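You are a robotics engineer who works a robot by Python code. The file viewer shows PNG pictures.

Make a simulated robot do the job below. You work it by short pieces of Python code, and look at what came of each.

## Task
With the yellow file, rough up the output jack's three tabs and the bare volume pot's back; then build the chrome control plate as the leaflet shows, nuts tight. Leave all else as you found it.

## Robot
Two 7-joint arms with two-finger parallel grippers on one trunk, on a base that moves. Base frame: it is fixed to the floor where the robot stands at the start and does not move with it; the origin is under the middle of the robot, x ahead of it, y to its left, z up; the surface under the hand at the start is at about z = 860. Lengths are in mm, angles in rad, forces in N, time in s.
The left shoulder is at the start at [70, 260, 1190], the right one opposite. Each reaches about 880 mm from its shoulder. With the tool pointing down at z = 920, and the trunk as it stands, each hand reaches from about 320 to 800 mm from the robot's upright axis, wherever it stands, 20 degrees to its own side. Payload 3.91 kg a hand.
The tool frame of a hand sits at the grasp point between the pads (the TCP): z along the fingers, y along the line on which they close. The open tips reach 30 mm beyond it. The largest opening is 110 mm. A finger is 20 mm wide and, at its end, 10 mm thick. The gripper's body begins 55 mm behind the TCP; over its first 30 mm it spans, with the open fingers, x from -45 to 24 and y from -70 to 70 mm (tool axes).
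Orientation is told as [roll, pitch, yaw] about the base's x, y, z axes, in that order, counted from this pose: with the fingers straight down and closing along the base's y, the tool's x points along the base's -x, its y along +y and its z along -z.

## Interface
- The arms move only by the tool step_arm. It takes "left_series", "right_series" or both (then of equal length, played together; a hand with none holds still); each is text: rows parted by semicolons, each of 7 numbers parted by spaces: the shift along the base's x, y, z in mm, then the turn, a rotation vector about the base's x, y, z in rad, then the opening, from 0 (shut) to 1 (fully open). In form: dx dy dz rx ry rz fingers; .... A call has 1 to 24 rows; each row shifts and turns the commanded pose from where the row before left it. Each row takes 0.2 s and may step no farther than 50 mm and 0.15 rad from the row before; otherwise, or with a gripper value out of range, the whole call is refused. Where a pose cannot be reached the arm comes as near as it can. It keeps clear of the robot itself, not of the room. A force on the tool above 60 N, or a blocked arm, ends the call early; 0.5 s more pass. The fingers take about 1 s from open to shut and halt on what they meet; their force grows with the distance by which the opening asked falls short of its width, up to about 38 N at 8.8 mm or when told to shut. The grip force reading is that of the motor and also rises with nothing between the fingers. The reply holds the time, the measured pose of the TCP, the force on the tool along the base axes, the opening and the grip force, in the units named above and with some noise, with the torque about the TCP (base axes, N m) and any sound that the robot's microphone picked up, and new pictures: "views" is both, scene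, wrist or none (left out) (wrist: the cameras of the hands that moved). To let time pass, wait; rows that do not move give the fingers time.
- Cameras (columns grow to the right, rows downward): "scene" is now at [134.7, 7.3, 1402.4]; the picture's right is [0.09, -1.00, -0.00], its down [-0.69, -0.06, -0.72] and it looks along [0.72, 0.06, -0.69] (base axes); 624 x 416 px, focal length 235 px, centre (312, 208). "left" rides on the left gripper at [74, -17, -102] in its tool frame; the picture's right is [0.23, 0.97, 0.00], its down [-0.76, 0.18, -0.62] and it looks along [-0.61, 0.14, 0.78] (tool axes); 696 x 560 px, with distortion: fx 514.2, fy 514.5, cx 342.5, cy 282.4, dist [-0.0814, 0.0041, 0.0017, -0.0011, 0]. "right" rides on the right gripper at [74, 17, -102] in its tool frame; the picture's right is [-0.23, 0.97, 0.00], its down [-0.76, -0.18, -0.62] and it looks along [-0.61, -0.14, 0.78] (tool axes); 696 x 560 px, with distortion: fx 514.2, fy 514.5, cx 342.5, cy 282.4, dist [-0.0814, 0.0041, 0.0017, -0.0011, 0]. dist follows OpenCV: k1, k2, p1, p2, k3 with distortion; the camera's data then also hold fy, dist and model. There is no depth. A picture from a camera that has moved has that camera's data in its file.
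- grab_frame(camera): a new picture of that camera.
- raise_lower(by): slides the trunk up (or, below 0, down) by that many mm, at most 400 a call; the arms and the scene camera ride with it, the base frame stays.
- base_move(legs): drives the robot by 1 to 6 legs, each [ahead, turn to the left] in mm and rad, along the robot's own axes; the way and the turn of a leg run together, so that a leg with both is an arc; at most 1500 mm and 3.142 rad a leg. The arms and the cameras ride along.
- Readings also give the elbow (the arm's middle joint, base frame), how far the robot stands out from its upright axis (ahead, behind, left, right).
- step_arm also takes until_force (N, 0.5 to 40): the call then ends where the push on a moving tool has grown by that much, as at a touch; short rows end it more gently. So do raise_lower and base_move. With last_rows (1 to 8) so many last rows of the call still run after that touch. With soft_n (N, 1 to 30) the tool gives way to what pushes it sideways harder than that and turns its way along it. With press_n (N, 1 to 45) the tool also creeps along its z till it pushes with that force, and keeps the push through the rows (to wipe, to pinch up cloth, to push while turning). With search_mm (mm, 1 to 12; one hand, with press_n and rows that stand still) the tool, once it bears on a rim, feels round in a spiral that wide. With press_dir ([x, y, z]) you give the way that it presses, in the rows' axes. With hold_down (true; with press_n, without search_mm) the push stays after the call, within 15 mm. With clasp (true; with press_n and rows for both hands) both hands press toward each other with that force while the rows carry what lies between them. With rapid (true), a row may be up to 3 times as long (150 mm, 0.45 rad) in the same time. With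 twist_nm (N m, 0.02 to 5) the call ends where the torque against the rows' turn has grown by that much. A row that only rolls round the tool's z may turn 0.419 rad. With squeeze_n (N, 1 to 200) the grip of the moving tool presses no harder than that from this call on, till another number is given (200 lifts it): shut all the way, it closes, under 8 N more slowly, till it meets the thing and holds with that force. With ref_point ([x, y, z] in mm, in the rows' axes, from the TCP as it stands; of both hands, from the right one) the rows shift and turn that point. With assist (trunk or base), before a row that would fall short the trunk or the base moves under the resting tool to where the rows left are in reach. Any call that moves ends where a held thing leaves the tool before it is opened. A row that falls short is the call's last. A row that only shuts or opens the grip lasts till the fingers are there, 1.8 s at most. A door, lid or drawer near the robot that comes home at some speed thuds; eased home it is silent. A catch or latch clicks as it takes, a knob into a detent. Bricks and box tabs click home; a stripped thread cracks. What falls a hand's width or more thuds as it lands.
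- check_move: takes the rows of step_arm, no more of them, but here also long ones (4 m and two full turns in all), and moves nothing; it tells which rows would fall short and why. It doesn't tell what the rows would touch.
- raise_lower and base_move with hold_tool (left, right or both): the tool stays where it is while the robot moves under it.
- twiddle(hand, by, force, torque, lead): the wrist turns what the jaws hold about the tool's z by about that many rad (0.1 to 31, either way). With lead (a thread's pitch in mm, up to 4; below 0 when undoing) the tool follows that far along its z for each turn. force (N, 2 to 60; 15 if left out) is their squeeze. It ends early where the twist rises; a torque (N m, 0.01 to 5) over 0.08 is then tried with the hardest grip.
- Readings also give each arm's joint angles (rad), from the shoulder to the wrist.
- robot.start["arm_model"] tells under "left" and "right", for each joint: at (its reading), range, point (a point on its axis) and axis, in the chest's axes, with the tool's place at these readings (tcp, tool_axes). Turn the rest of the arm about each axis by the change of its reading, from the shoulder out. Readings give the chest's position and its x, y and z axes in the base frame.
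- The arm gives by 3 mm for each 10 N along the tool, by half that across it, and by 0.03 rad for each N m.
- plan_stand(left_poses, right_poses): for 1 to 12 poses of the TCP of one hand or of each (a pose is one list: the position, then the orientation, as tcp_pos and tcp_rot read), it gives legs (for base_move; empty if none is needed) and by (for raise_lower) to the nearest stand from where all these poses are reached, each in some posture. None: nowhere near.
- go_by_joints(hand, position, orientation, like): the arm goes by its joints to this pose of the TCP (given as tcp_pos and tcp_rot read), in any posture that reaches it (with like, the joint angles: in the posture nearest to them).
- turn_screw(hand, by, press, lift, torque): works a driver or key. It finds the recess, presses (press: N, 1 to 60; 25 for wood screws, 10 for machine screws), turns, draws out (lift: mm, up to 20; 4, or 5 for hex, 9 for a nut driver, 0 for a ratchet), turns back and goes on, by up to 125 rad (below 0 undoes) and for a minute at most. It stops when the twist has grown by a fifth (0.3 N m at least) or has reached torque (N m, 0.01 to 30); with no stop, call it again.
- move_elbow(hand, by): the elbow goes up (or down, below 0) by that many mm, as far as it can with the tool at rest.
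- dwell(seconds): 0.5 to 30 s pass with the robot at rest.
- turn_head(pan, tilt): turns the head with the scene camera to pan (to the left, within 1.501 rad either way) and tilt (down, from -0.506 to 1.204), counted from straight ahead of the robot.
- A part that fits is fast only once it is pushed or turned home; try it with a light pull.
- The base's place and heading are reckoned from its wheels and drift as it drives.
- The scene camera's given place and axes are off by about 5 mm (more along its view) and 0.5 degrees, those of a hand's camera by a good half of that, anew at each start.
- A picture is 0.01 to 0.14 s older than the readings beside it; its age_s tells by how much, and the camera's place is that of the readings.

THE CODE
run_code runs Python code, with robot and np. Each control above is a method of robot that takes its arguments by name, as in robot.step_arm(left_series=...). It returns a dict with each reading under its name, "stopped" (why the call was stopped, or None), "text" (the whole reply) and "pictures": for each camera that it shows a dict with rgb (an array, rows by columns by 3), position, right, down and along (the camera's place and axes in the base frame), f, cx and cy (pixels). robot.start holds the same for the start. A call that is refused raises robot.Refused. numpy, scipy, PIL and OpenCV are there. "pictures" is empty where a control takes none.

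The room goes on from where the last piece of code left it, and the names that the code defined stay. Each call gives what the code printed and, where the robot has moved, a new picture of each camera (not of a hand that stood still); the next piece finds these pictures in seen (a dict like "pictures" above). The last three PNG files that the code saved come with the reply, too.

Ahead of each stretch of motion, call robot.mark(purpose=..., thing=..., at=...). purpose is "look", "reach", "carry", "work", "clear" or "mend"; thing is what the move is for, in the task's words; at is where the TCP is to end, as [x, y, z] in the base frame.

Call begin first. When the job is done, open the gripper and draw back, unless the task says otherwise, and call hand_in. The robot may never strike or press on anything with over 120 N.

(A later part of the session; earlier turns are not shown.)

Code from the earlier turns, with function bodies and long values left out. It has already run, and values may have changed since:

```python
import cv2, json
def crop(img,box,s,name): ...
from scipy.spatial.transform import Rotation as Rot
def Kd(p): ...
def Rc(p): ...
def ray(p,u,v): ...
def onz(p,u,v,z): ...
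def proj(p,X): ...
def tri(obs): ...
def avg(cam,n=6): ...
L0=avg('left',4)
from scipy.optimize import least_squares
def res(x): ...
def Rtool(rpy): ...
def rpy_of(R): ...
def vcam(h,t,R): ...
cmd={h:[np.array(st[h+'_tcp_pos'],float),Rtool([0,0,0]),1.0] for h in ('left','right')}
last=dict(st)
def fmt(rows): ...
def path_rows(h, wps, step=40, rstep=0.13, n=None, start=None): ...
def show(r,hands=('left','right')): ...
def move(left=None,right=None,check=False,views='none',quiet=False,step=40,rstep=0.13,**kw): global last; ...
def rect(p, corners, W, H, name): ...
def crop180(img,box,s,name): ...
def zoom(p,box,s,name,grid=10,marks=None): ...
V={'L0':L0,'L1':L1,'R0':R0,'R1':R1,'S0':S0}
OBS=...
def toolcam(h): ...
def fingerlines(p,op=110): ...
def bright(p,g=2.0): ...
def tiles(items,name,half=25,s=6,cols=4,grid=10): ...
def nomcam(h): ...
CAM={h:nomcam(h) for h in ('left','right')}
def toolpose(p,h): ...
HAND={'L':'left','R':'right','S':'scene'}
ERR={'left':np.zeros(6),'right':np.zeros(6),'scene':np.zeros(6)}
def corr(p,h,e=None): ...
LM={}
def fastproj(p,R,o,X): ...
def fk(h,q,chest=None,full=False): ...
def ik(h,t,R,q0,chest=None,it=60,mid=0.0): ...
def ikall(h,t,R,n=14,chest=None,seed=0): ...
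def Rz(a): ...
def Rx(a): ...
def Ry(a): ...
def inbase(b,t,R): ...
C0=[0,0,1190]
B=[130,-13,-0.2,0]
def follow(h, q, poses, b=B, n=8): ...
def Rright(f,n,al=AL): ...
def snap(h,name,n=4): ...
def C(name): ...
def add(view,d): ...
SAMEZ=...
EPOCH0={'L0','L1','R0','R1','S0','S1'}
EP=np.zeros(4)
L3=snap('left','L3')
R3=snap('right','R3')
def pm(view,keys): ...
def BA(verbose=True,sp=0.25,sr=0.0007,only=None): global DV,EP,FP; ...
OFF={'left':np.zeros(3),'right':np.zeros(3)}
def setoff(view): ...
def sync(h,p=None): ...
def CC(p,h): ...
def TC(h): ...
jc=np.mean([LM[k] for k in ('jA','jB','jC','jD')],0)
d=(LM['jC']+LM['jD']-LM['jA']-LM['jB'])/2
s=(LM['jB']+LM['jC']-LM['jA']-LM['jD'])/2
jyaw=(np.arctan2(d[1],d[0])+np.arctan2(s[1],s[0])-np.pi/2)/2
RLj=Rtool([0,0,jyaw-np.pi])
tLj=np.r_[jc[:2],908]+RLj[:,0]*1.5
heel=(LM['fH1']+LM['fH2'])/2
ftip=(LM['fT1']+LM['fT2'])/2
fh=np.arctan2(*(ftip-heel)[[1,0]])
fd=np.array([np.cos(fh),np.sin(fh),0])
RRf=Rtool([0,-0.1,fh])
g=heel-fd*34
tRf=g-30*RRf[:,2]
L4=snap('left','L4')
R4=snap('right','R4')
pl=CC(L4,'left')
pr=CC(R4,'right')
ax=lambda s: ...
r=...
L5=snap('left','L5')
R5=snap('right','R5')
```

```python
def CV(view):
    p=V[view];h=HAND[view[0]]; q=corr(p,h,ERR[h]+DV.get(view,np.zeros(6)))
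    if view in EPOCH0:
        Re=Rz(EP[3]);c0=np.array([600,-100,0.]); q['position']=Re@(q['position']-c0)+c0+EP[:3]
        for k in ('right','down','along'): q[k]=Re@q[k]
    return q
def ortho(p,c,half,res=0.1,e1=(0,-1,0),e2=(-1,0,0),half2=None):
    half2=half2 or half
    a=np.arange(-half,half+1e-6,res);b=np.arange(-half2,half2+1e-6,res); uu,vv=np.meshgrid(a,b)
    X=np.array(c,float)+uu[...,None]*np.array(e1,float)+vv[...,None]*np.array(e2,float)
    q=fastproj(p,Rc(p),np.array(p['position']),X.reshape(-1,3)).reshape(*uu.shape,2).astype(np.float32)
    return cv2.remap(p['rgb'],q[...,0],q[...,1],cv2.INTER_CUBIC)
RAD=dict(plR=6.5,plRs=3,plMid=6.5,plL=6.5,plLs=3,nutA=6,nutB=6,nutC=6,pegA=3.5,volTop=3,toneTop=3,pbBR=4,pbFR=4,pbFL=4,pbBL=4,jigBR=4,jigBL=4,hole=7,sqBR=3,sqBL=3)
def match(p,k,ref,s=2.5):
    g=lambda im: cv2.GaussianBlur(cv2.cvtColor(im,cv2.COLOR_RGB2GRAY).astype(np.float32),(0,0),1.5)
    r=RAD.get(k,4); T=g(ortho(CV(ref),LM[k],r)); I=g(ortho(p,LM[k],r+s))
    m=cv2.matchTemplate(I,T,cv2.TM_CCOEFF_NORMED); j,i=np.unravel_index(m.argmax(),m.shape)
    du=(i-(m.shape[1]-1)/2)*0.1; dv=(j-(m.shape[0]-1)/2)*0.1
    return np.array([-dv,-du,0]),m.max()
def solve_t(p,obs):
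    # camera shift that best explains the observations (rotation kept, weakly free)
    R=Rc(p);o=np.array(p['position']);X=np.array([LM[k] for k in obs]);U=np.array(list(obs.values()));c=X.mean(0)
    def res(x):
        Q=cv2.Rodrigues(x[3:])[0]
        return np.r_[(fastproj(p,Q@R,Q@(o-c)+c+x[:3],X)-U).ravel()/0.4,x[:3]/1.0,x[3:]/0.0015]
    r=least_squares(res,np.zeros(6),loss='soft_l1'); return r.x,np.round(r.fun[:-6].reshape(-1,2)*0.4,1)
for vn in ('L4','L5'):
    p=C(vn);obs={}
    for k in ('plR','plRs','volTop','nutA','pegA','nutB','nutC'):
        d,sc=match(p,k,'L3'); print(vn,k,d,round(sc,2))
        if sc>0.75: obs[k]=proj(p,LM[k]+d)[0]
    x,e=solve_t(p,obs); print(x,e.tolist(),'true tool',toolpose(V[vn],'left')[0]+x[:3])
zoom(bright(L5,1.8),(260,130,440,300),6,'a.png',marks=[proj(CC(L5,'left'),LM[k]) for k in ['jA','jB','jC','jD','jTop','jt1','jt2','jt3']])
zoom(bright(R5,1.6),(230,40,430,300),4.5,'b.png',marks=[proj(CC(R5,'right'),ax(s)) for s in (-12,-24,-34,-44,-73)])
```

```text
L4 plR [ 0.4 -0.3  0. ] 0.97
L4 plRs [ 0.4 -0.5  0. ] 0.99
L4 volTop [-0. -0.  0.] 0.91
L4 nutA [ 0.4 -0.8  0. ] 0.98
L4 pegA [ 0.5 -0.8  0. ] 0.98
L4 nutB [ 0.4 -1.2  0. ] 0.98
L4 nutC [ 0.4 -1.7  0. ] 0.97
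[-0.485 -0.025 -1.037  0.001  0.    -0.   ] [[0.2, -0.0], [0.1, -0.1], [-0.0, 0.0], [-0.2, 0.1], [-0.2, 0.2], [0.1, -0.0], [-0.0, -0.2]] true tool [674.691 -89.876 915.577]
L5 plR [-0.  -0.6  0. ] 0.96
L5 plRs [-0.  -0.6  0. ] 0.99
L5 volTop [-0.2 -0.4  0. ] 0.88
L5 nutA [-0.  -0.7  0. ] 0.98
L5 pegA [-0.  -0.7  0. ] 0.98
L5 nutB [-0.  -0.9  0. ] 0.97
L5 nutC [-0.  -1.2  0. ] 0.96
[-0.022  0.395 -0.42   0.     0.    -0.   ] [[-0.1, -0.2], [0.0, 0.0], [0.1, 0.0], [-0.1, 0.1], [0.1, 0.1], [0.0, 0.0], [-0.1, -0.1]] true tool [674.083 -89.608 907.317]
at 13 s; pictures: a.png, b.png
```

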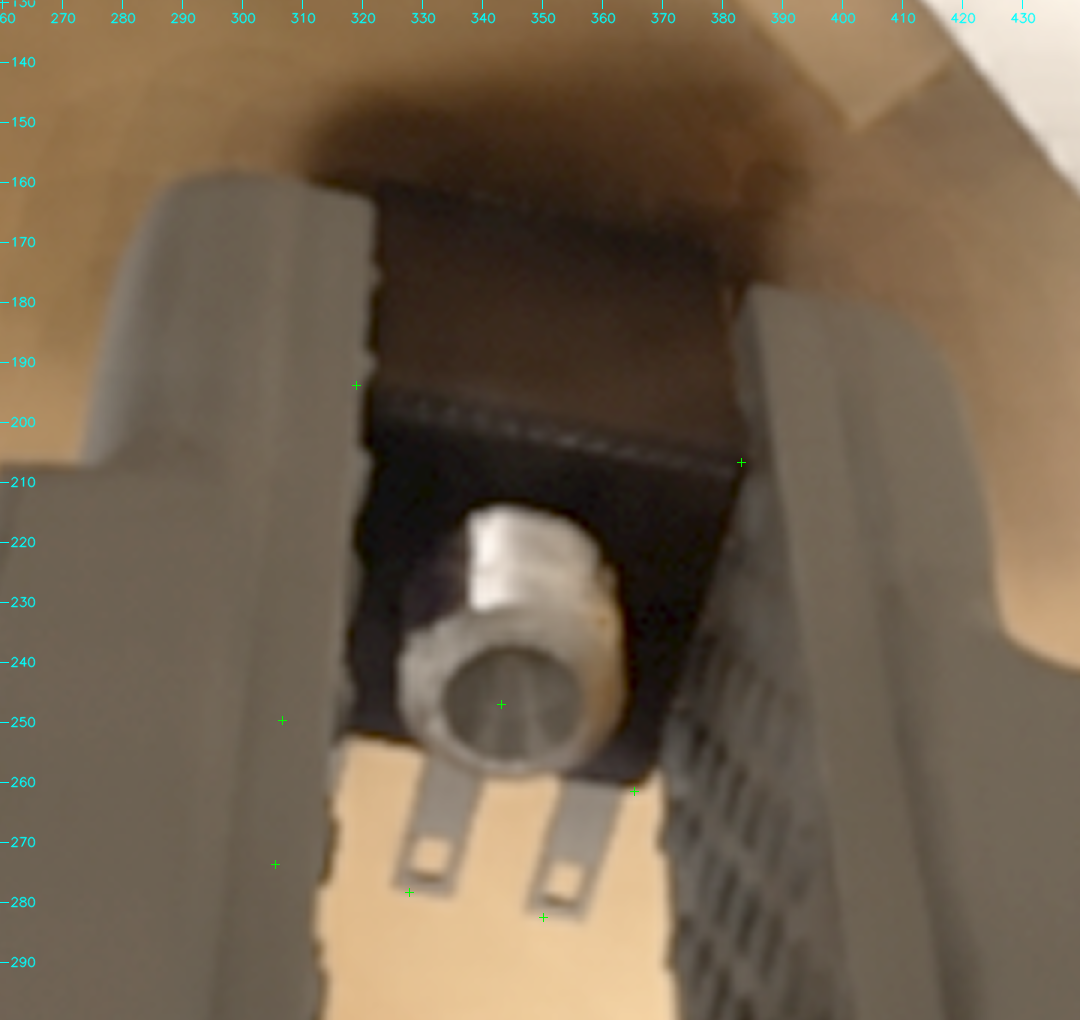

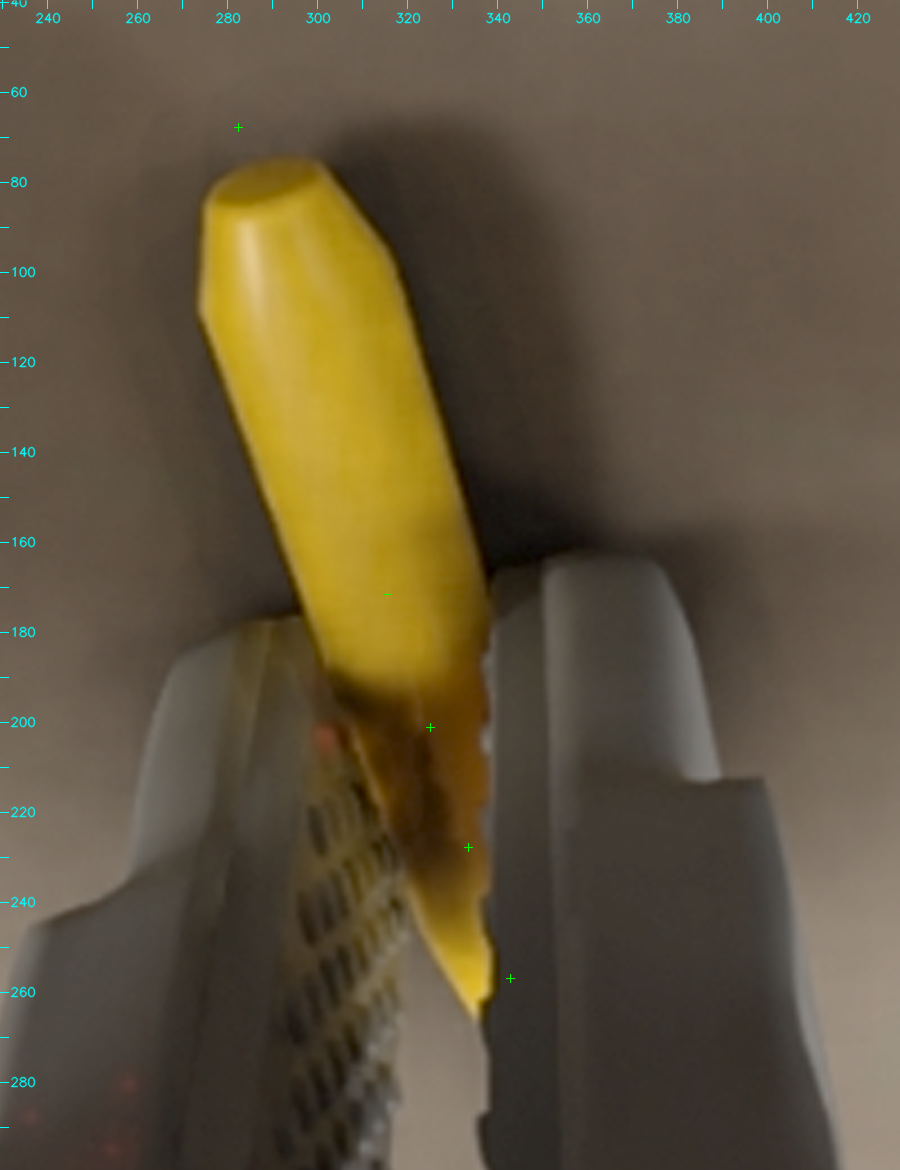

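```python
cmd['left'][0]=np.array([674.08,-89.61,907.32]); cmd['right'][0]=tRf.copy()
tL5,RL5=cmd['left'][0].copy(),cmd['left'][1].copy(); RR5=cmd['right'][1].copy()
JH={k:RL5.T@(LM[k]-tL5) for k in ['jA','jB','jC','jD','jTop','jt1','jt2','jt3']}; print(JH)
FH=RR5.T@(heel-tRf); FT=RR5.T@(ftip-tRf); print(FH,FT)
print('end predicted',proj(TC('right'),RR5.T@(ax(-72)-tRf)),'seen (288.5,79.5)')
FH[1]=0;FT[1]=0
fT=(FT-FH)/np.linalg.norm(FT-FH); nT=np.cross([0,1,0],fT); nT*=np.sign(nT[2]); print(fT,nT,np.linalg.norm(FT-FH))
bx,by,bh=last['robot x, y, heading']; Mb=Rz(-0.2)
def facing(P,el,az,rho):
    Pw=Mb@np.array(P,float)+[130,-13,0]
    jz=Mb@Rz(az)@np.array([0,np.cos(el),np.sin(el)]); e1=Mb@Rz(az)@np.array([1.,0,0]); e2=np.cross(e1,jz)
    xL=e1*np.cos(rho)+e2*np.sin(rho); RL=np.array([xL,np.cross(-jz,xL),-jz]).T
    return Pw-RL@np.array([-16,0,18.]),RL
def filepose(tL,RL,pt,s,face='up',tilt=0.0,roll=0.0,swing=0.0):
    # blade point s mm from the heel, on the chosen face, put at pt (left tool frame)
    Q=RL@Rz(swing)@Rx(tilt)@Ry(roll)
    f=Q[:,1]; n=-Q[:,2]
    RR=np.array([f,n,np.cross(f,n)]).T@np.array([fT,nT,np.cross(fT,nT)])
    b=FH+fT*s+(nT*2.1 if face=='low' else 0)
    return tL+RL@np.array(pt,float)-RR@b,RR
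tLF,RLF=facing([490,0,1090],0.2,-0.1,np.radians(295))
tRF,RRF=filepose(tLF,RLF,[-42,0,10],30)
print(tLF,rpy_of(RLF),tRF,rpy_of(RRF))
GB=np.array([[x,y,z] for x in(-45,24) for y in(-70,70) for z in(-55,-85)]+[[0,0,30],[100,0,-110],[74,0,-80],[0,0,-190]],float)
def sim(h,wps,step=40,rstep=0.13):
    rows,_=path_rows(h,wps,step,rstep); p,R,_o=cmd[h]; q=np.array(last[h+'_joint angles']); out=[]
    for r_ in rows:
        p=p+r_[:3];R=Rot.from_rotvec(r_[3:6]).as_matrix()@R
        q,e,m=ik(h,*inbase(B,p,R),q,C0,it=14,mid=0.3); pts=p+GB@R.T
        el=Mb@fk(h,q,C0,True)[2][3]+[130,-13,0]
        out.append(pts); print(h[0],np.round(p),'zmin',round(pts[:,2].min()),'xmax',round(pts[:,0].max()),'q',np.round(q,2),'err',round(e,1),'elbow',np.round(el))
    return out
wl=[(tL5+[0,0,35],None,0,2),(tLF,RLF,0,16)]; wr=[(tRf+[0,0,35],None,0,2),(tRF,RRF,0,16)]
a=sim('left',wl);b=sim('right',wr)
print([round(np.linalg.norm(x[:,None]-y[None],axis=2).min()) for x,y in zip(a,b)])
move(left=wl,right=wr,check=True);
```

```text
{'jA': array([-10.244,   8.124,  15.399]), 'jB': array([-9.982, -8.902, 15.41 ]), 'jC': array([ 8.061, -9.051, 15.514]), 'jD': array([ 8.123,  8.222, 15.532]), 'jTop': array([-1.064, -0.461,  6.981]), 'jt1': array([-20.616,   6.23 ,  17.868]), 'jt2': array([-20.605,  -0.628,  17.905]), 'jt3': array([-20.356,  -7.483,  17.873])}
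[-34.145  -0.09   30.504] [-106.349   -0.123   40.126]
end predicted [[288.598  80.436]] seen (288.5,79.5)
[-0.991  0.     0.132] [ 0.132 -0.     0.991] 72.84272764063043
[ 622.757  -92.741 1079.364] [ 1.124 -1.094 -3.039] [ 536.134 -104.546 1081.459] [ 1.847 -0.394 -0.532]
l [674. -90. 925.] zmin 895 xmax 755 q [ 1.84 -0.01 -2.07  1.44 -1.11  0.32  0.71] err 0.0 elbow [ 605.  124. 1277.]
l [674. -90. 942.] zmin 912 xmax 755 q [ 1.85  0.   -2.02  1.44 -1.16  0.33  0.69] err 0.0 elbow [ 604.  128. 1283.]
l [671. -90. 951.] zmin 921 xmax 755 q [ 1.85  0.07 -1.97  1.49 -1.13  0.33  0.7 ] err 0.0 elbow [ 611.  152. 1282.]
l [668. -90. 959.] zmin 930 xmax 754 q [ 1.83  0.13 -1.92  1.53 -1.1   0.33  0.71] err 0.0 elbow [ 615.  175. 1279.]
l [664. -90. 968.] zmin 939 xmax 753 q [ 1.82  0.19 -1.87  1.57 -1.07  0.33  0.72] err 0.0 elbow [ 619.  198. 1273.]
l [661. -90. 977.] zmin 948 xmax 752 q [ 1.8   0.25 -1.82  1.6  -1.04  0.33  0.72] err 0.0 elbow [ 622.  219. 1266.]
l [658. -91. 985.] zmin 958 xmax 750 q [ 1.77  0.31 -1.77  1.63 -1.01  0.34  0.73] err 0.0 elbow [ 624.  240. 1257.]
l [655. -91. 994.] zmin 968 xmax 748 q [ 1.74  0.36 -1.72  1.66 -0.98  0.34  0.73] err 0.0 elbow [ 624.  259. 1246.]
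l [ 652.  -91. 1002.] zmin 977 xmax 745 q [ 1.7   0.41 -1.67  1.69 -0.95  0.35  0.74] err 0.0 elbow [ 624.  277. 1234.]
l [ 648.  -91. 1011.] zmin 988 xmax 742 q [ 1.66  0.45 -1.61  1.71 -0.91  0.36  0.74] err 0.0 elbow [ 623.  294. 1221.]
l [ 645.  -91. 1019.] zmin 998 xmax 738 q [ 1.62  0.5  -1.56  1.74 -0.88  0.37  0.75] err 0.0 elbow [ 621.  309. 1207.]
l [ 642.  -92. 1028.] zmin 1008 xmax 734 q [ 1.57  0.53 -1.51  1.76 -0.84  0.37  0.75] err 0.0 elbow [ 618.  323. 1192.]
l [ 639.  -92. 1037.] zmin 1019 xmax 729 q [ 1.52  0.57 -1.45  1.78 -0.8   0.38  0.76] err 0.0 elbow [ 614.  335. 1177.]
l [ 636.  -92. 1045.] zmin 1026 xmax 727 q [ 1.47  0.59 -1.4   1.8  -0.75  0.39  0.77] err 0.0 elbow [ 610.  346. 1161.]
l [ 632.  -92. 1054.] zmin 1022 xmax 725 q [ 1.41  0.62 -1.35  1.82 -0.71  0.4   0.78] err 0.0 elbow [ 605.  355. 1144.]
l [ 629.  -92. 1062.] zmin 1018 xmax 723 q [ 1.35  0.64 -1.29  1.84 -0.66  0.4   0.79] err 0.0 elbow [ 600.  362. 1128.]
l [ 626.  -93. 1071.] zmin 1015 xmax 720 q [ 1.29  0.65 -1.24  1.86 -0.61  0.41  0.8 ] err 0.0 elbow [ 594.  368. 1111.]
l [ 623.  -93. 1079.] zmin 1012 xmax 717 q [ 1.23  0.66 -1.19  1.87 -0.56  0.41  0.81] err 0.0 elbow [ 588.  373. 1095.]
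r [ 525. -373.  909.] zmin 879 xmax 592 q [ 1.81  0.75 -2.    2.12 -1.18 -0.05  2.25] err 0.0 elbow [ 383. -573. 1247.]
r [ 525. -373.  927.] zmin 897 xmax 592 q [ 1.83  0.76 -1.97  2.14 -1.21 -0.01  2.26] err 0.0 elbow [ 380. -574. 1255.]
r [ 526. -356.  936.] zmin 907 xmax 591 q [ 1.81  0.81 -1.9   2.15 -1.17  0.02  2.26] err 0.0 elbow [ 367. -586. 1247.]
r [ 527. -339.  946.] zmin 917 xmax 590 q [ 1.77  0.86 -1.82  2.17 -1.12  0.06  2.27] err 0.0 elbow [ 355. -596. 1236.]
r [ 527. -322.  956.] zmin 928 xmax 588 q [ 1.72  0.9  -1.74  2.18 -1.07  0.08  2.28] err 0.0 elbow [ 345. -604. 1223.]
r [ 528. -306.  965.] zmin 939 xmax 587 q [ 1.66  0.93 -1.66  2.19 -1.02  0.1   2.29] err 0.0 elbow [ 335. -611. 1209.]
r [ 529. -289.  975.] zmin 951 xmax 586 q [ 1.59  0.96 -1.58  2.2  -0.95  0.12  2.3 ] err 0.0 elbow [ 326. -616. 1194.]
r [ 529. -272.  985.] zmin 962 xmax 585 q [ 1.51  0.98 -1.51  2.22 -0.88  0.13  2.32] err 0.0 elbow [ 319. -620. 1178.]
r [ 530. -255.  994.] zmin 974 xmax 584 q [ 1.43  1.   -1.44  2.23 -0.81  0.13  2.33] err 0.0 elbow [ 312. -622. 1162.]
r [ 531. -239. 1004.] zmin 978 xmax 583 q [ 1.35  1.   -1.37  2.24 -0.72  0.12  2.34] err 0.0 elbow [ 307. -623. 1145.]
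r [ 531. -222. 1014.] zmin 978 xmax 583 q [ 1.26  1.   -1.31  2.26 -0.63  0.11  2.35] err 0.0 elbow [ 304. -622. 1127.]
r [ 532. -205. 1023.] zmin 978 xmax 582 q [ 1.17  0.99 -1.26  2.27 -0.54  0.09  2.34] err 0.0 elbow [ 302. -618. 1108.]
r [ 533. -188. 1033.] zmin 979 xmax 582 q [ 1.08  0.96 -1.22  2.28 -0.45  0.07  2.33] err 0.0 elbow [ 301. -613. 1087.]
r [ 533. -172. 1043.] zmin 981 xmax 581 q [ 1.    0.93 -1.18  2.29 -0.36  0.04  2.32] err 0.0 elbow [ 302. -605. 1065.]
r [ 534. -155. 1052.] zmin 983 xmax 581 q [ 0.92  0.88 -1.14  2.29 -0.28  0.02  2.29] err 0.0 elbow [ 304. -594. 1041.]
r [ 535. -138. 1062.] zmin 986 xmax 581 q [ 0.84  0.82 -1.12  2.29 -0.2  -0.    2.25] err 0.0 elbow [ 307. -578. 1015.]
r [ 535. -121. 1072.] zmin 987 xmax 582 q [ 0.77  0.76 -1.09  2.29 -0.12 -0.01  2.2 ] err 0.0 elbow [ 309. -559.  988.]
r [ 536. -105. 1081.] zmin 989 xmax 582 q [ 0.7   0.68 -1.07  2.28 -0.05 -0.02  2.15] err 0.0 elbow [ 311. -535.  960.]
[190, 190, 186, 183, 181, 180, 180, 181, 167, 148, 130, 114, 100, 88, 80, 76, 76, 61]
every row is in reach
at 13 s; pictures: scene
```

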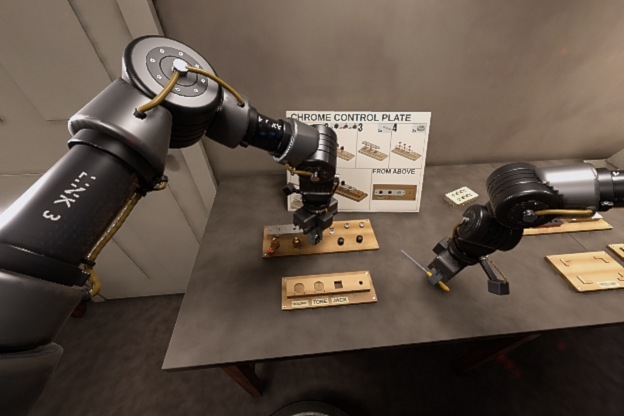

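```python
def boxd(P,lo,hi): return np.linalg.norm(np.maximum(0,np.maximum(np.array(lo)-P,P-np.array(hi))),axis=1).min()
LBOX=[([-45,-70,-250],[24,70,-55]),([-10,-26,-55],[10,26,30]),([-21,-12,0],[12,12,38]),([20,-45,-140],[100,10,-75])]
RPTS=np.array([FH+fT*s for s in np.linspace(-72,73,30)]+[[x,y,z] for x in(-10,10) for y in(-16,16) for z in(30,15,0,-20)]+[[x,y,-55] for x in(-45,24) for y in(-70,0,70)])
def clearance(wl,wr):
    ra,_=path_rows('left',wl);rb,_=path_rows('right',wr);n=max(len(ra),len(rb))
    ra+=[np.zeros(7)]*(n-len(ra));rb+=[np.zeros(7)]*(n-len(rb))
    pl,Rl=cmd['left'][:2];pr,Rr=cmd['right'][:2];out=[]
    for a,b in zip(ra,rb):
        pl=pl+a[:3];Rl=Rot.from_rotvec(a[3:6]).as_matrix()@Rl;pr=pr+b[:3];Rr=Rot.from_rotvec(b[3:6]).as_matrix()@Rr
        P=(pr+RPTS@Rr.T-pl)@Rl; out.append(round(min(boxd(P,*bb) for bb in LBOX)))
    return out
tRF,RRF=filepose(tLF,RLF,[-44,0,14],32)
wr=[(tRf+[0,0,35],None,0,2),(tRF,RRF,0,16)]
c=clearance(wl,wr);print(c)
if min(c)>15:
    robot.mark(purpose='carry',thing='output jack and yellow file, together for filing',at=tRF.tolist())
    r=move(left=wl,right=wr)
    L6=snap('left','L6');R6=snap('right','R6');S6=snap('scene','S6')
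    print(r['left_elbow'],r['right_elbow'],tLF,rpy_of(RLF),tRF,rpy_of(RRF))
```

```text
[189, 189, 176, 165, 154, 136, 120, 105, 92, 80, 69, 58, 47, 38, 31, 27, 25, 23]
t 15.8 stopped: stopped in row 10 (right hand): the held thing left the tool; the commanded pose is now the measured one
  left pos [652.0, -91.0, 996.3] rot [0.29, -0.478, -2.519] F [0.7, 0.7, -0.1] T [0.03, 0.02, 0.01] open 16.8 gf 38.1 q [1.876, 0.354, -1.977, 1.709, -0.679, 0.419, 0.845]
  right pos [527.6, -266.8, 990.3] rot [0.671, -0.435, 0.161] F [0.3, 0.8, -1.5] T [0.0, 0.0, 0.02] open 0.1 gf 29.5 q [1.799, 0.972, -1.944, 2.241, -0.581, 0.133, 2.347]
  * left joints allow a turn about the tool's z of [4.014, -2.269]
  * right joints allow a turn about the tool's z of [0.524, -5.236]
  * stopped in row 10 (right hand) the held thing left the tool; the commanded pose is now the measured one
L6 tool [653.839 -89.674 998.116] [ 0.292 -0.478 -2.519]
R6 tool [ 525.54  -266.641  991.157] [ 0.667 -0.433  0.165]
[617.0, 260.0, 1286.0] [316.7, -619.0, 1231.3] [ 622.757  -92.741 1079.364] [ 1.124 -1.094 -3.039] [ 532.379 -107.69  1081.613] [ 1.847 -0.394 -0.532]
at 16 s; pictures: scene, right, left
```

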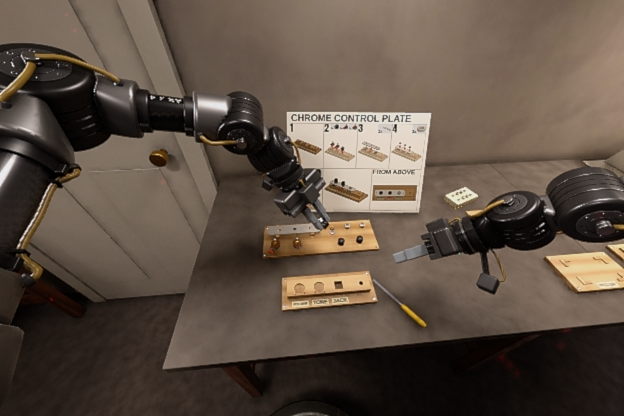

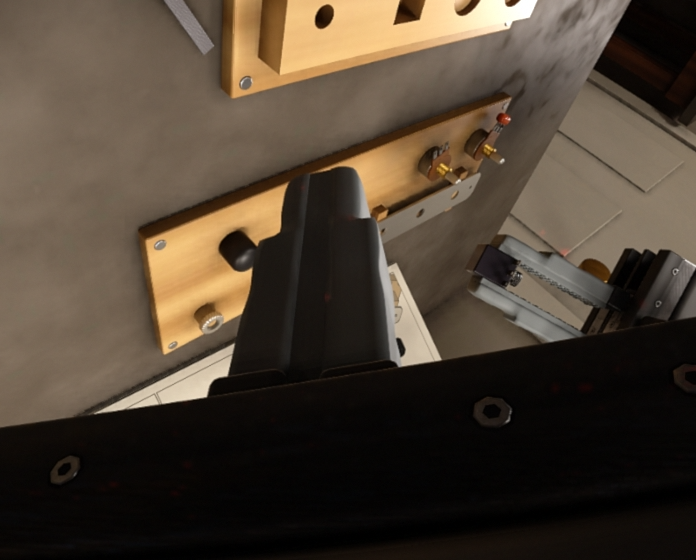

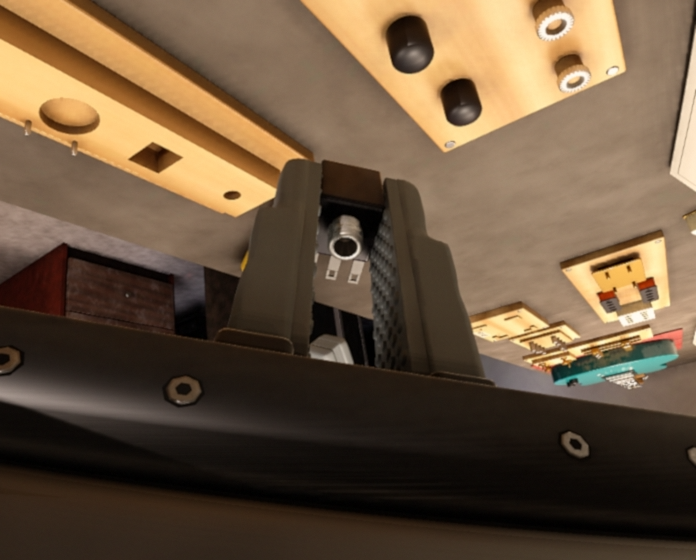

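```python
print(r['text'])
zoom(S6,(350,255,450,345),10,'a.png')
zoom(R6,(130,0,350,110),6,'b.png',marks=pm('R6',['jigBR','hole']))
zoom(bright(R6,1.5),(440,210,660,360),6,'c.png')
```

```text
clock: 15.8
left_tcp_pos: [652.0, -91.0, 996.3]
left_tcp_rot: [0.29, -0.478, -2.519]
left_force: [0.7, 0.7, -0.1]
left_ft_torque: [0.03, 0.02, 0.01]
left_opening: 16.8
left_gripper_force: 38.1
left_joint angles: [1.876, 0.354, -1.977, 1.709, -0.679, 0.419, 0.845]
left_elbow: [617.0, 260.0, 1286.0]
right_tcp_pos: [527.6, -266.8, 990.3]
right_tcp_rot: [0.671, -0.435, 0.161]
right_force: [0.3, 0.8, -1.5]
right_ft_torque: [0.0, 0.0, 0.02]
right_opening: 0.1
right_gripper_force: 29.5
right_joint angles: [1.799, 0.972, -1.944, 2.241, -0.581, 0.133, 2.347]
right_elbow: [316.7, -619.0, 1231.3]
left joints allow a turn about the tool's z of: [4.014, -2.269]
right joints allow a turn about the tool's z of: [0.524, -5.236]
trunk travel left (down, up): [-701.0, 239.0]
robot x, y, heading: [129.2, -10.0, -0.198]
stands out: [596.0, 284.0, 436.0, 632.0]
chest position: [130.1, -15.7, 1189.7]
chest axes: [[0.9802, -0.1979, -0.0005], [0.1979, 0.9802, 0.0015], [0.0001, -0.0016, 1.0]]
head pan, tilt: [0.089, 0.768]
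stopped in row 10 (right hand): the held thing left the tool; the commanded pose is now the measured one
at 16 s; pictures: a.png, b.png, c.png
```

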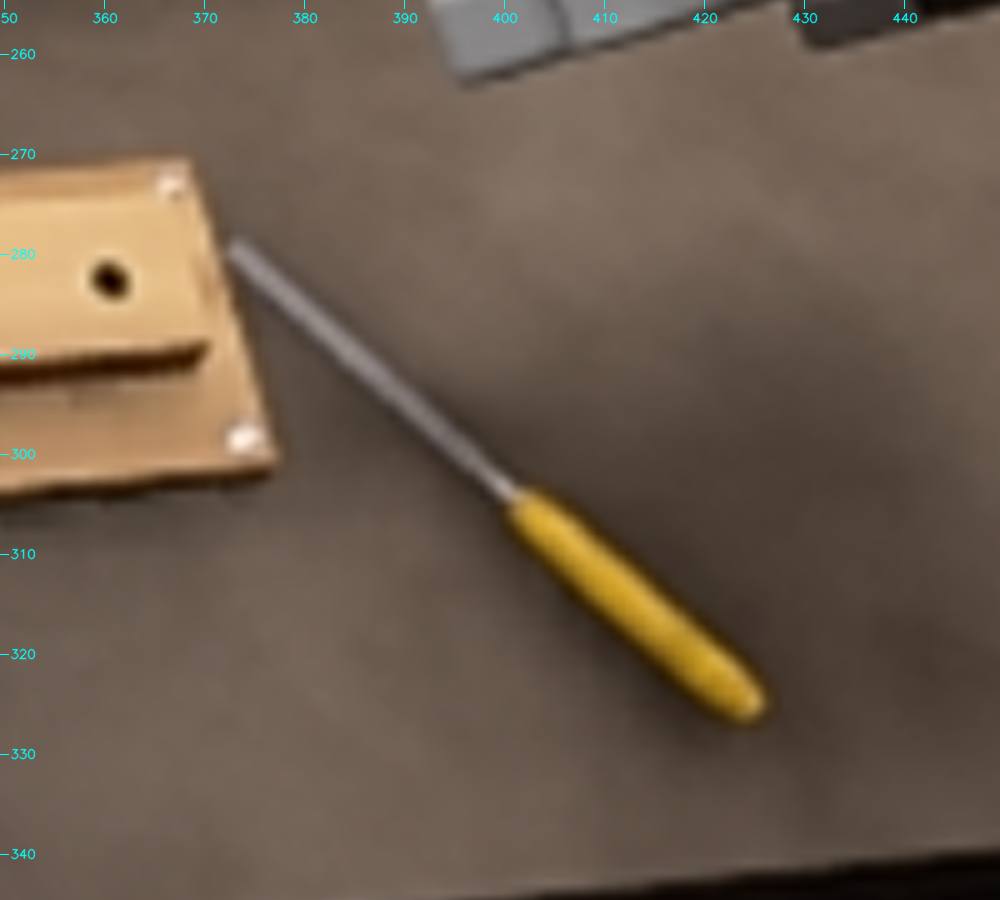

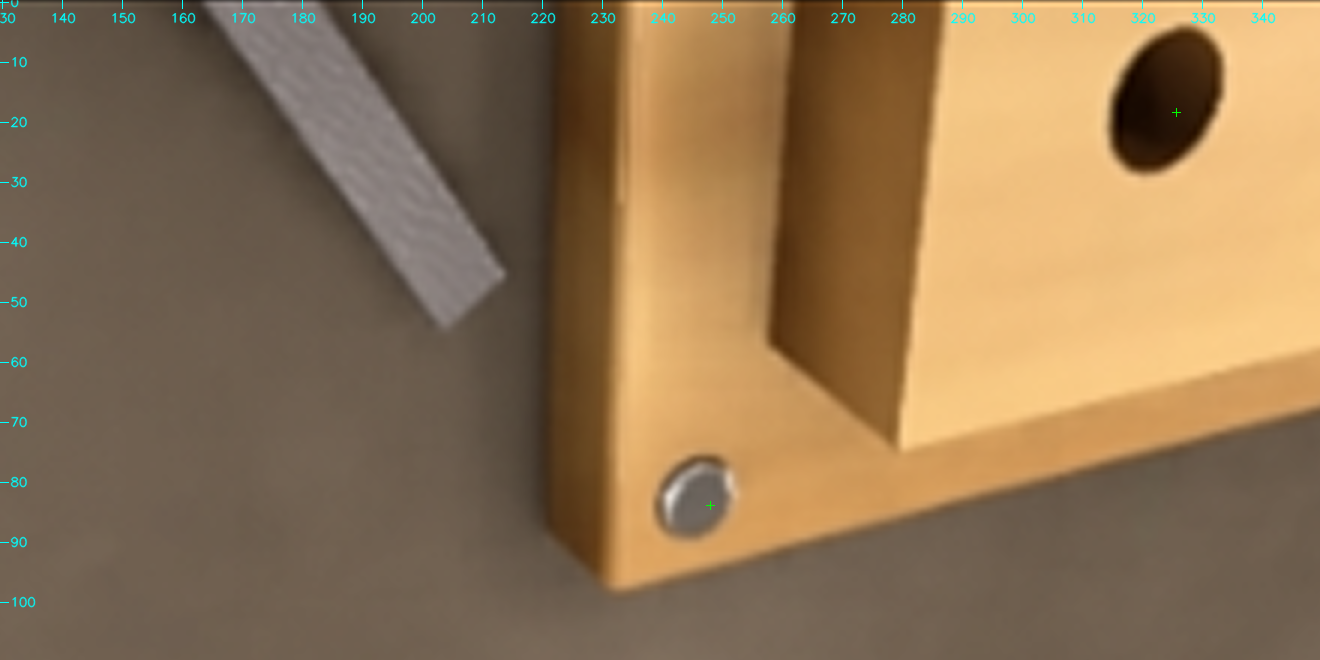

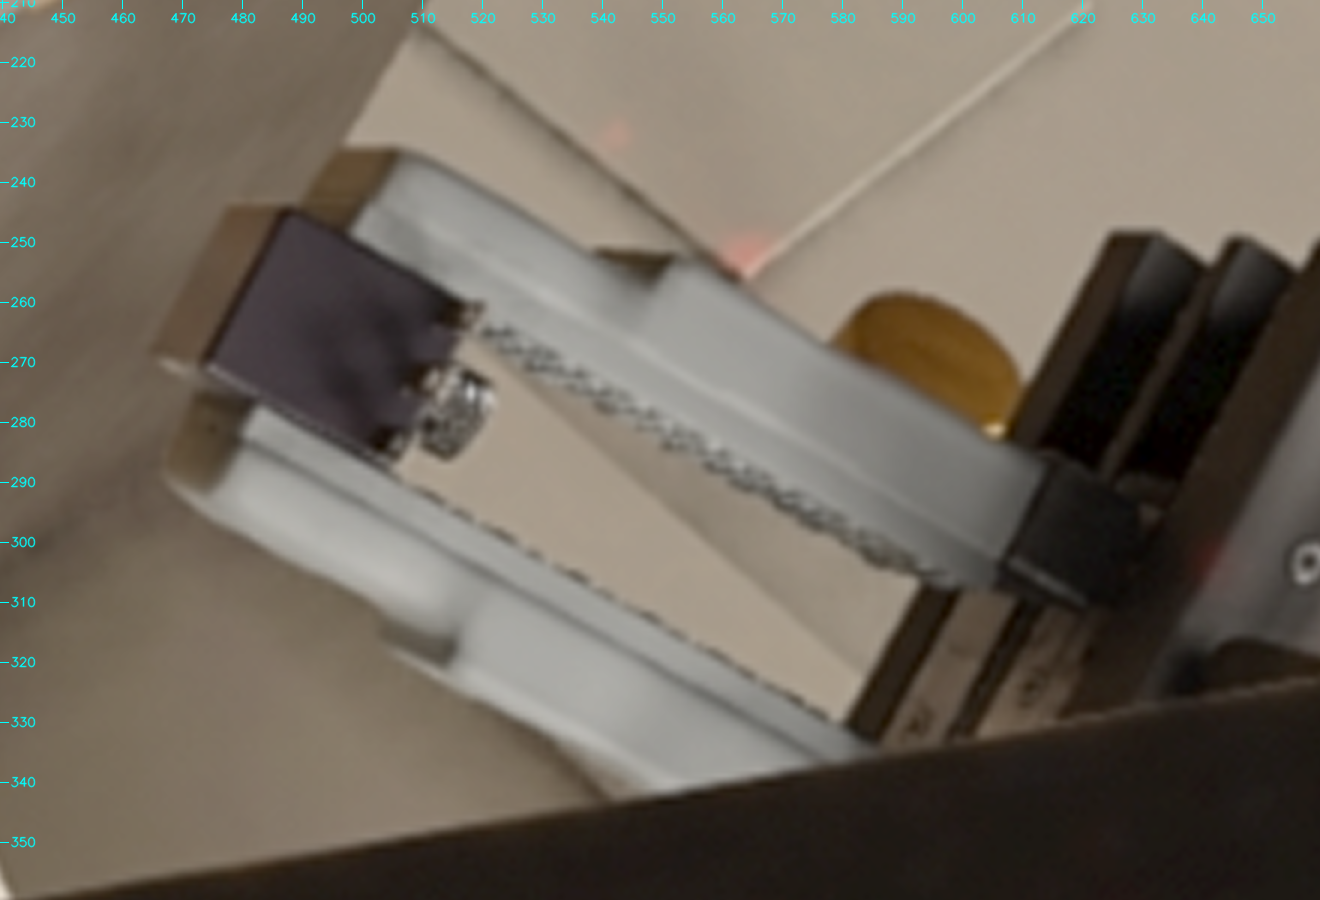

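```python
add('R6',dict(jigBR=(245.3,82.6),hole=(324.0,16.3)))
ks=['jigBR','jigBL','hole','pbFL','pbFR','pbBR','nutB','nutC']
tiles([(S6,proj(S6,LM[k])[0]) for k in ks],'a.png',half=10,s=16,cols=4,grid=5)
zoom(R6,(330,0,560,60),6,'b.png',marks=pm('R6',['sqBR','sqBL','jigBL']))
zoom(bright(L6,1.2),(0,80,260,220),5.5,'c.png',marks=pm('L6',['sqBR','sqBL','hole']))
p=C('R6'); sh=LM['jigBR']-onz(p,245.3,82.6,LM['jigBR'][2]); print(sh)
for uv,z in (((203.8,54.6),862.2),((214,45.2),862.2),((163,0),863),((183.5,0),863)): print(onz(p,*uv,z)+sh)
```

```text
[0.949 1.432 0.   ]
[ 548.272 -221.415  862.2  ]
[ 545.153 -216.494  862.2  ]
[ 522.325 -238.281  863.   ]
[ 523.691 -230.005  863.   ]
at 16 s; pictures: a.png, b.png, c.png
```

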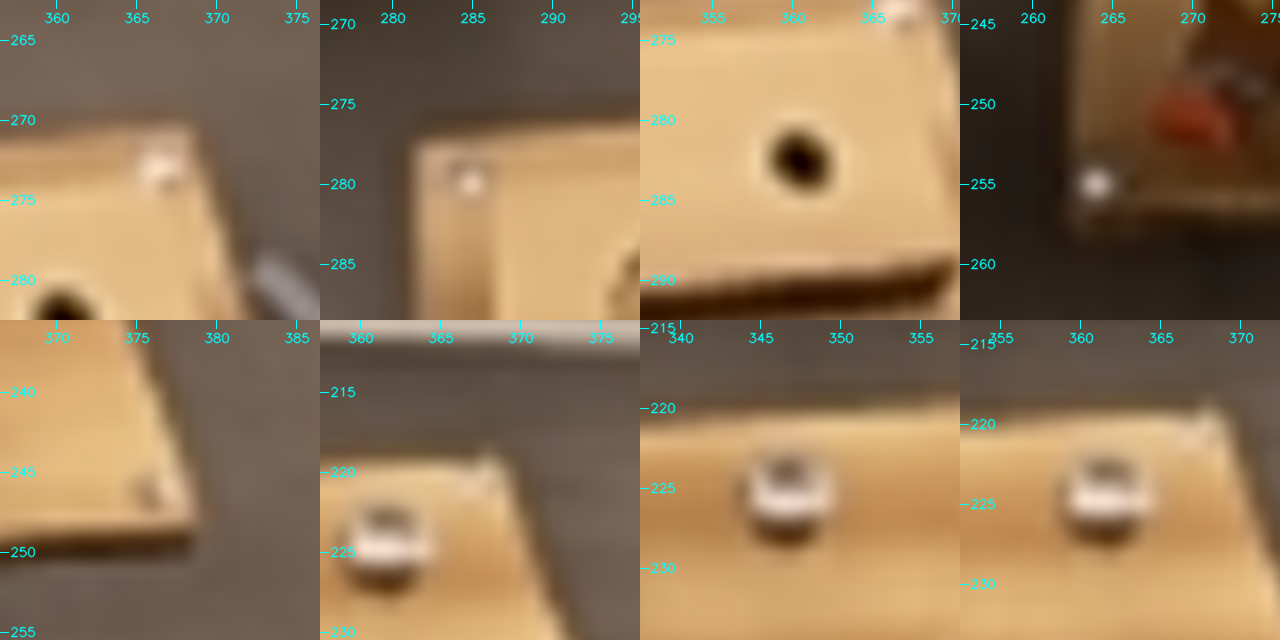

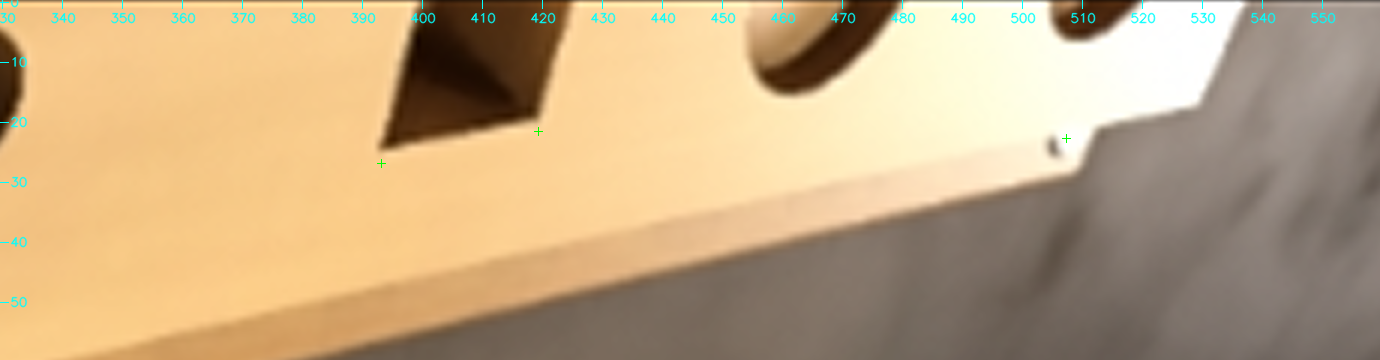

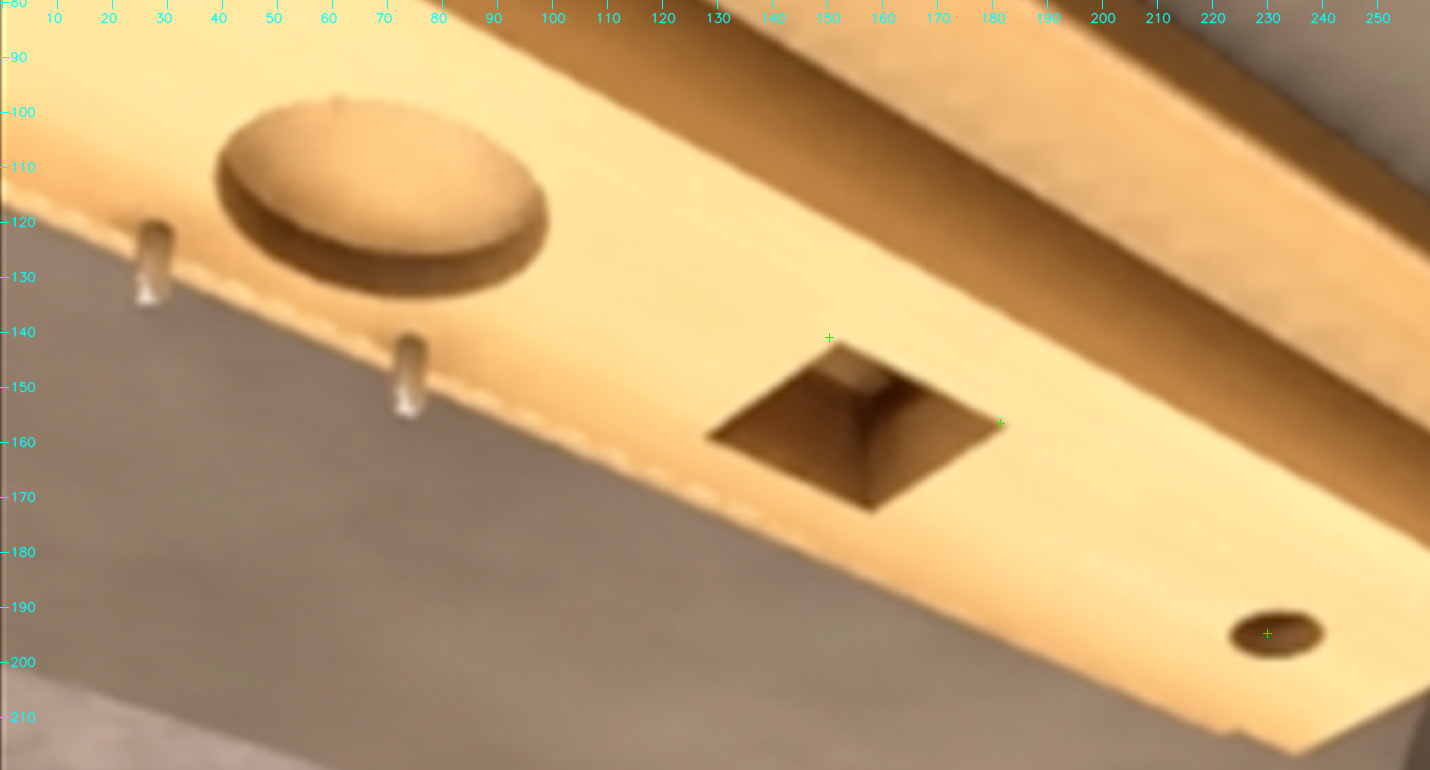

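```python
add('R6',dict(sqBR=(392.7,24.8),sqBL=(419.3,19.4)))
add('L6',dict(sqBL=(151.7,141.3),sqBR=(182.6,157.0),sqFL=(127.3,159.0),sqFR=(157.8,172.9),hole=(231.7,195.0)))
add('R0',dict(sqFR=(614.3,15.2),sqFL=(645.7,9.8)))
SAMEZ[1]+=['sqFL','sqFR']
add('S6',dict(jigBR=(366.5,273.0),jigBL=(284.8,279.5),hole=(360.4,282.5),pbFL=(264,255),pbFR=(376,246.3),pbBR=(367.3,220.3),nutB=(346.8,224.5),nutC=(361.5,223.9)))
BA(only=['S6','L6'])
p=CV('S6'); a=onz(p,372.6,279.0,862.2); b=onz(p,425.3,325.8,866); c=onz(p,401.5,304.3,865); print(a,b,c,np.arctan2(*(a-b)[[1,0]]),np.linalg.norm(a-b))
fh2=np.arctan2(*(a-b)[[1,0]]); fd2=np.array([np.cos(fh2),np.sin(fh2),0]); g2=a-fd2*111
cmd['right']=[np.array([526.5,-266.7,990.7]),Rtool([0.669,-0.434,0.163]),0.0]
cmd['left']=[np.array([652.9,-90.3,997.2]),Rtool([0.291,-0.478,-2.519]),0.0]
robot.mark(purpose='mend',thing='yellow file, dropped on the bench',at=[g2[0],g2[1],912])
r=move(right=[([g2[0],g2[1],912],Rtool([0,0,fh2]),0.25,8)])
R7=snap('right','R7')
```

```text
pbFL [645.96  50.72 870.43] L0(0.0 -0.1) L1(0.1 0.1) S6(0.5 -0.4)
jigBR [ 560.86 -206.52  870.26] L1(-0.1 0.1) R0(-0.3 0.2) R3(-0.1 -0.1) R6(0.5 -0.1) S6(0.0 -0.1)
hole [ 528.36 -180.1   885.97] L1(-0.2 0.0) L6(-0.5 -0.1) R0(-0.1 0.0) R6(0.1 0.2) S6(0.2 0.2)
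sqBR [ 539.41 -135.58  886.01] L1(-0.1 -0.1) L6(0.0 -0.1) R0(0.2 0.0) R6(-0.2 0.0)
sqBL [ 539.75 -116.59  886.03] L1(0.1 -0.1) L6(-0.0 0.0) R0(0.1 -0.0) R6(-0.4 0.1)
pbBR [ 734.93 -257.95  870.44] L2(-0.1 0.3) L3(-0.3 -0.1) R0(-0.1 0.0) R1(-0.1 0.1) S6(-0.4 0.5)
nutC [ 715.32 -234.45  882.5 ] L2(-0.1 0.1) L3(-0.1 -0.0) R0(0.2 0.2) R1(0.0 -0.3) S6(0.2 -0.4)
nutB [ 716.47 -189.34  882.5 ] L2(-0.1 0.1) L3(-0.1 -0.0) R0(0.1 0.1) R1(-0.0 -0.1) S6(-0.1 0.1)
pbFR [ 638.8  -255.72  870.43] L2(-0.0 -0.1) R0(0.0 0.1) S6(-0.1 -0.2)
jigBL [565.47   0.03 870.3 ] L1(0.3 -0.0) L3(0.3 0.0) S6(-0.4 0.3)
sqFL [ 519.98 -116.45  886.  ] L6(-0.1 0.0) R0(-0.1 0.1)
sqFR [ 519.64 -135.26  885.99] L6(0.1 0.1) R0(0.1 -0.0)
w,zt,bo [ 9.764 29.92   0.842] ep [-0.312  0.421  0.241  0.001]
view dev {'L0': [0.14, 0.01, 0.1], 'L1': [-0.22, 0.02, -0.27], 'L2': [-0.0, -0.17, -0.64], 'L3': [0.34, -0.19, 0.52], 'L6': [-0.34, -0.04, -0.08], 'R0': [0.11, 0.22, -0.03], 'R1': [-0.03, -0.12, -0.07], 'R3': [-0.2, 0.03, 0.07], 'R6': [0.12, 0.2, 0.28], 'S6': [0.0, 0.0, 0.0]}
left [-0.494  0.724  0.102] [-0.26  -0.128  0.01 ] sd [0.148 0.345 0.379] [0.08  0.054 0.046]
right [ 3.55  -0.167  6.068] [-0.01   0.049  0.118] sd [0.17  0.334 0.37 ] [0.081 0.063 0.047]
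cost 45.87153848246092 n 217
[ 546.815 -219.458  862.2  ] [ 424.297 -297.821  866.   ] [ 475.624 -265.45   865.   ] 0.5690294354906937 145.48484670963202
t 18.4 stopped: None
  right pos [452.9, -278.3, 911.5] rot [-0.002, 0.0, 0.561] F [0.2, 0.3, -0.4] T [0.02, 0.0, -0.01] open 27.1 gf 0.0 q [1.887, 0.447, -2.091, 2.396, -1.107, -0.073, 2.669]
  * right joints allow a turn about the tool's z of [0.349, -5.585]
R7 tool [ 453.597 -278.957  912.465] [-0.004 -0.003  0.561]
at 18 s; pictures: scene, right
```

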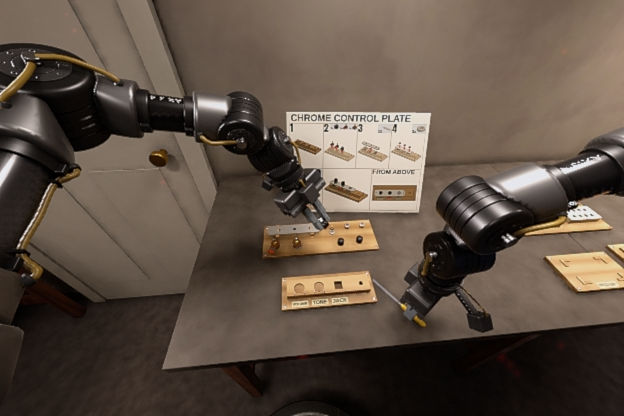

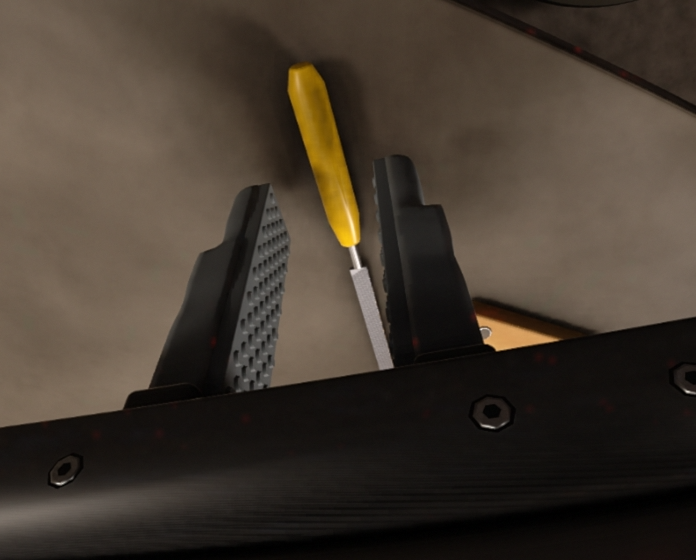

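```python
zoom(bright(R7,1.3),(270,50,410,290),5.5,'a.png')
def yellow_edges(p,v0,v1,step=6):
    im=p['rgb'].astype(float); y=(im[...,0]+im[...,1])/2-im[...,2]; y=y/(im.sum(2)/3+10)
    out=[]
    for v in range(v0,v1,step):
        row=y[v,230:420]; th=(row.max()+np.median(row))/2; i=np.where(row>th)[0]
        if len(i)>3:
            a,b=i[0],i[-1]; ua=a-(row[a]-th)/(row[a]-row[a-1]); ub=b+(row[b]-th)/(row[b]-row[b+1]); out.append((v,230+ua,230+ub))
    return out
p=C('R7'); t7,R7R=toolpose(R7,'right')
for v,a,b in yellow_edges(R7,70,246,12):
    A=onz(p,a,v,865.3);Bq=onz(p,b,v,865.3); c=(A+Bq)/2; print(v,c,'w',round(abs((A-Bq)@R7R[:,1]),2),'tool',R7R.T@(c-t7))
```

```text
70 [ 426.214 -296.074  865.3  ] w 7.87 tool [32.419  0.263 47.078]
82 [ 429.048 -294.216  865.3  ] w 10.37 tool [29.03   0.327 47.087]
94 [ 432.102 -292.747  865.3  ] w 11.38 tool [25.663 -0.054 47.097]
106 [ 435.113 -290.882  865.3  ] w 11.38 tool [22.121 -0.078 47.107]
118 [ 438.175 -288.887  865.3  ] w 11.52 tool [18.468 -0.017 47.117]
130 [ 441.331 -286.876  865.3  ] w 11.46 tool [14.726  0.005 47.126]
142 [ 444.561 -284.775  865.3  ] w 11.43 tool [10.872  0.066 47.136]
154 [ 447.887 -282.63   865.3  ] w 11.44 tool [ 6.915  0.112 47.147]
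166 [ 451.277 -280.328  865.3  ] w 11.4 tool [ 2.82   0.256 47.157]
178 [ 454.72  -277.821  865.3  ] w 10.85 tool [-1.429  0.547 47.167]
190 [ 458.359 -275.508  865.3  ] w 10.78 tool [-5.741  0.568 47.179]
202 [ 462.107 -273.107  865.3  ] w 10.84 tool [-10.192   0.607  47.19 ]
214 [ 466.031 -270.796  865.3  ] w 10.6 tool [-14.744   0.475  47.203]
226 [ 470.117 -268.505  865.3  ] w 9.71 tool [-19.422   0.241  47.216]
238 [ 474.266 -265.922  865.3  ] w 7.61 tool [-24.31    0.22   47.229]
at 18 s; pictures: a.png
```

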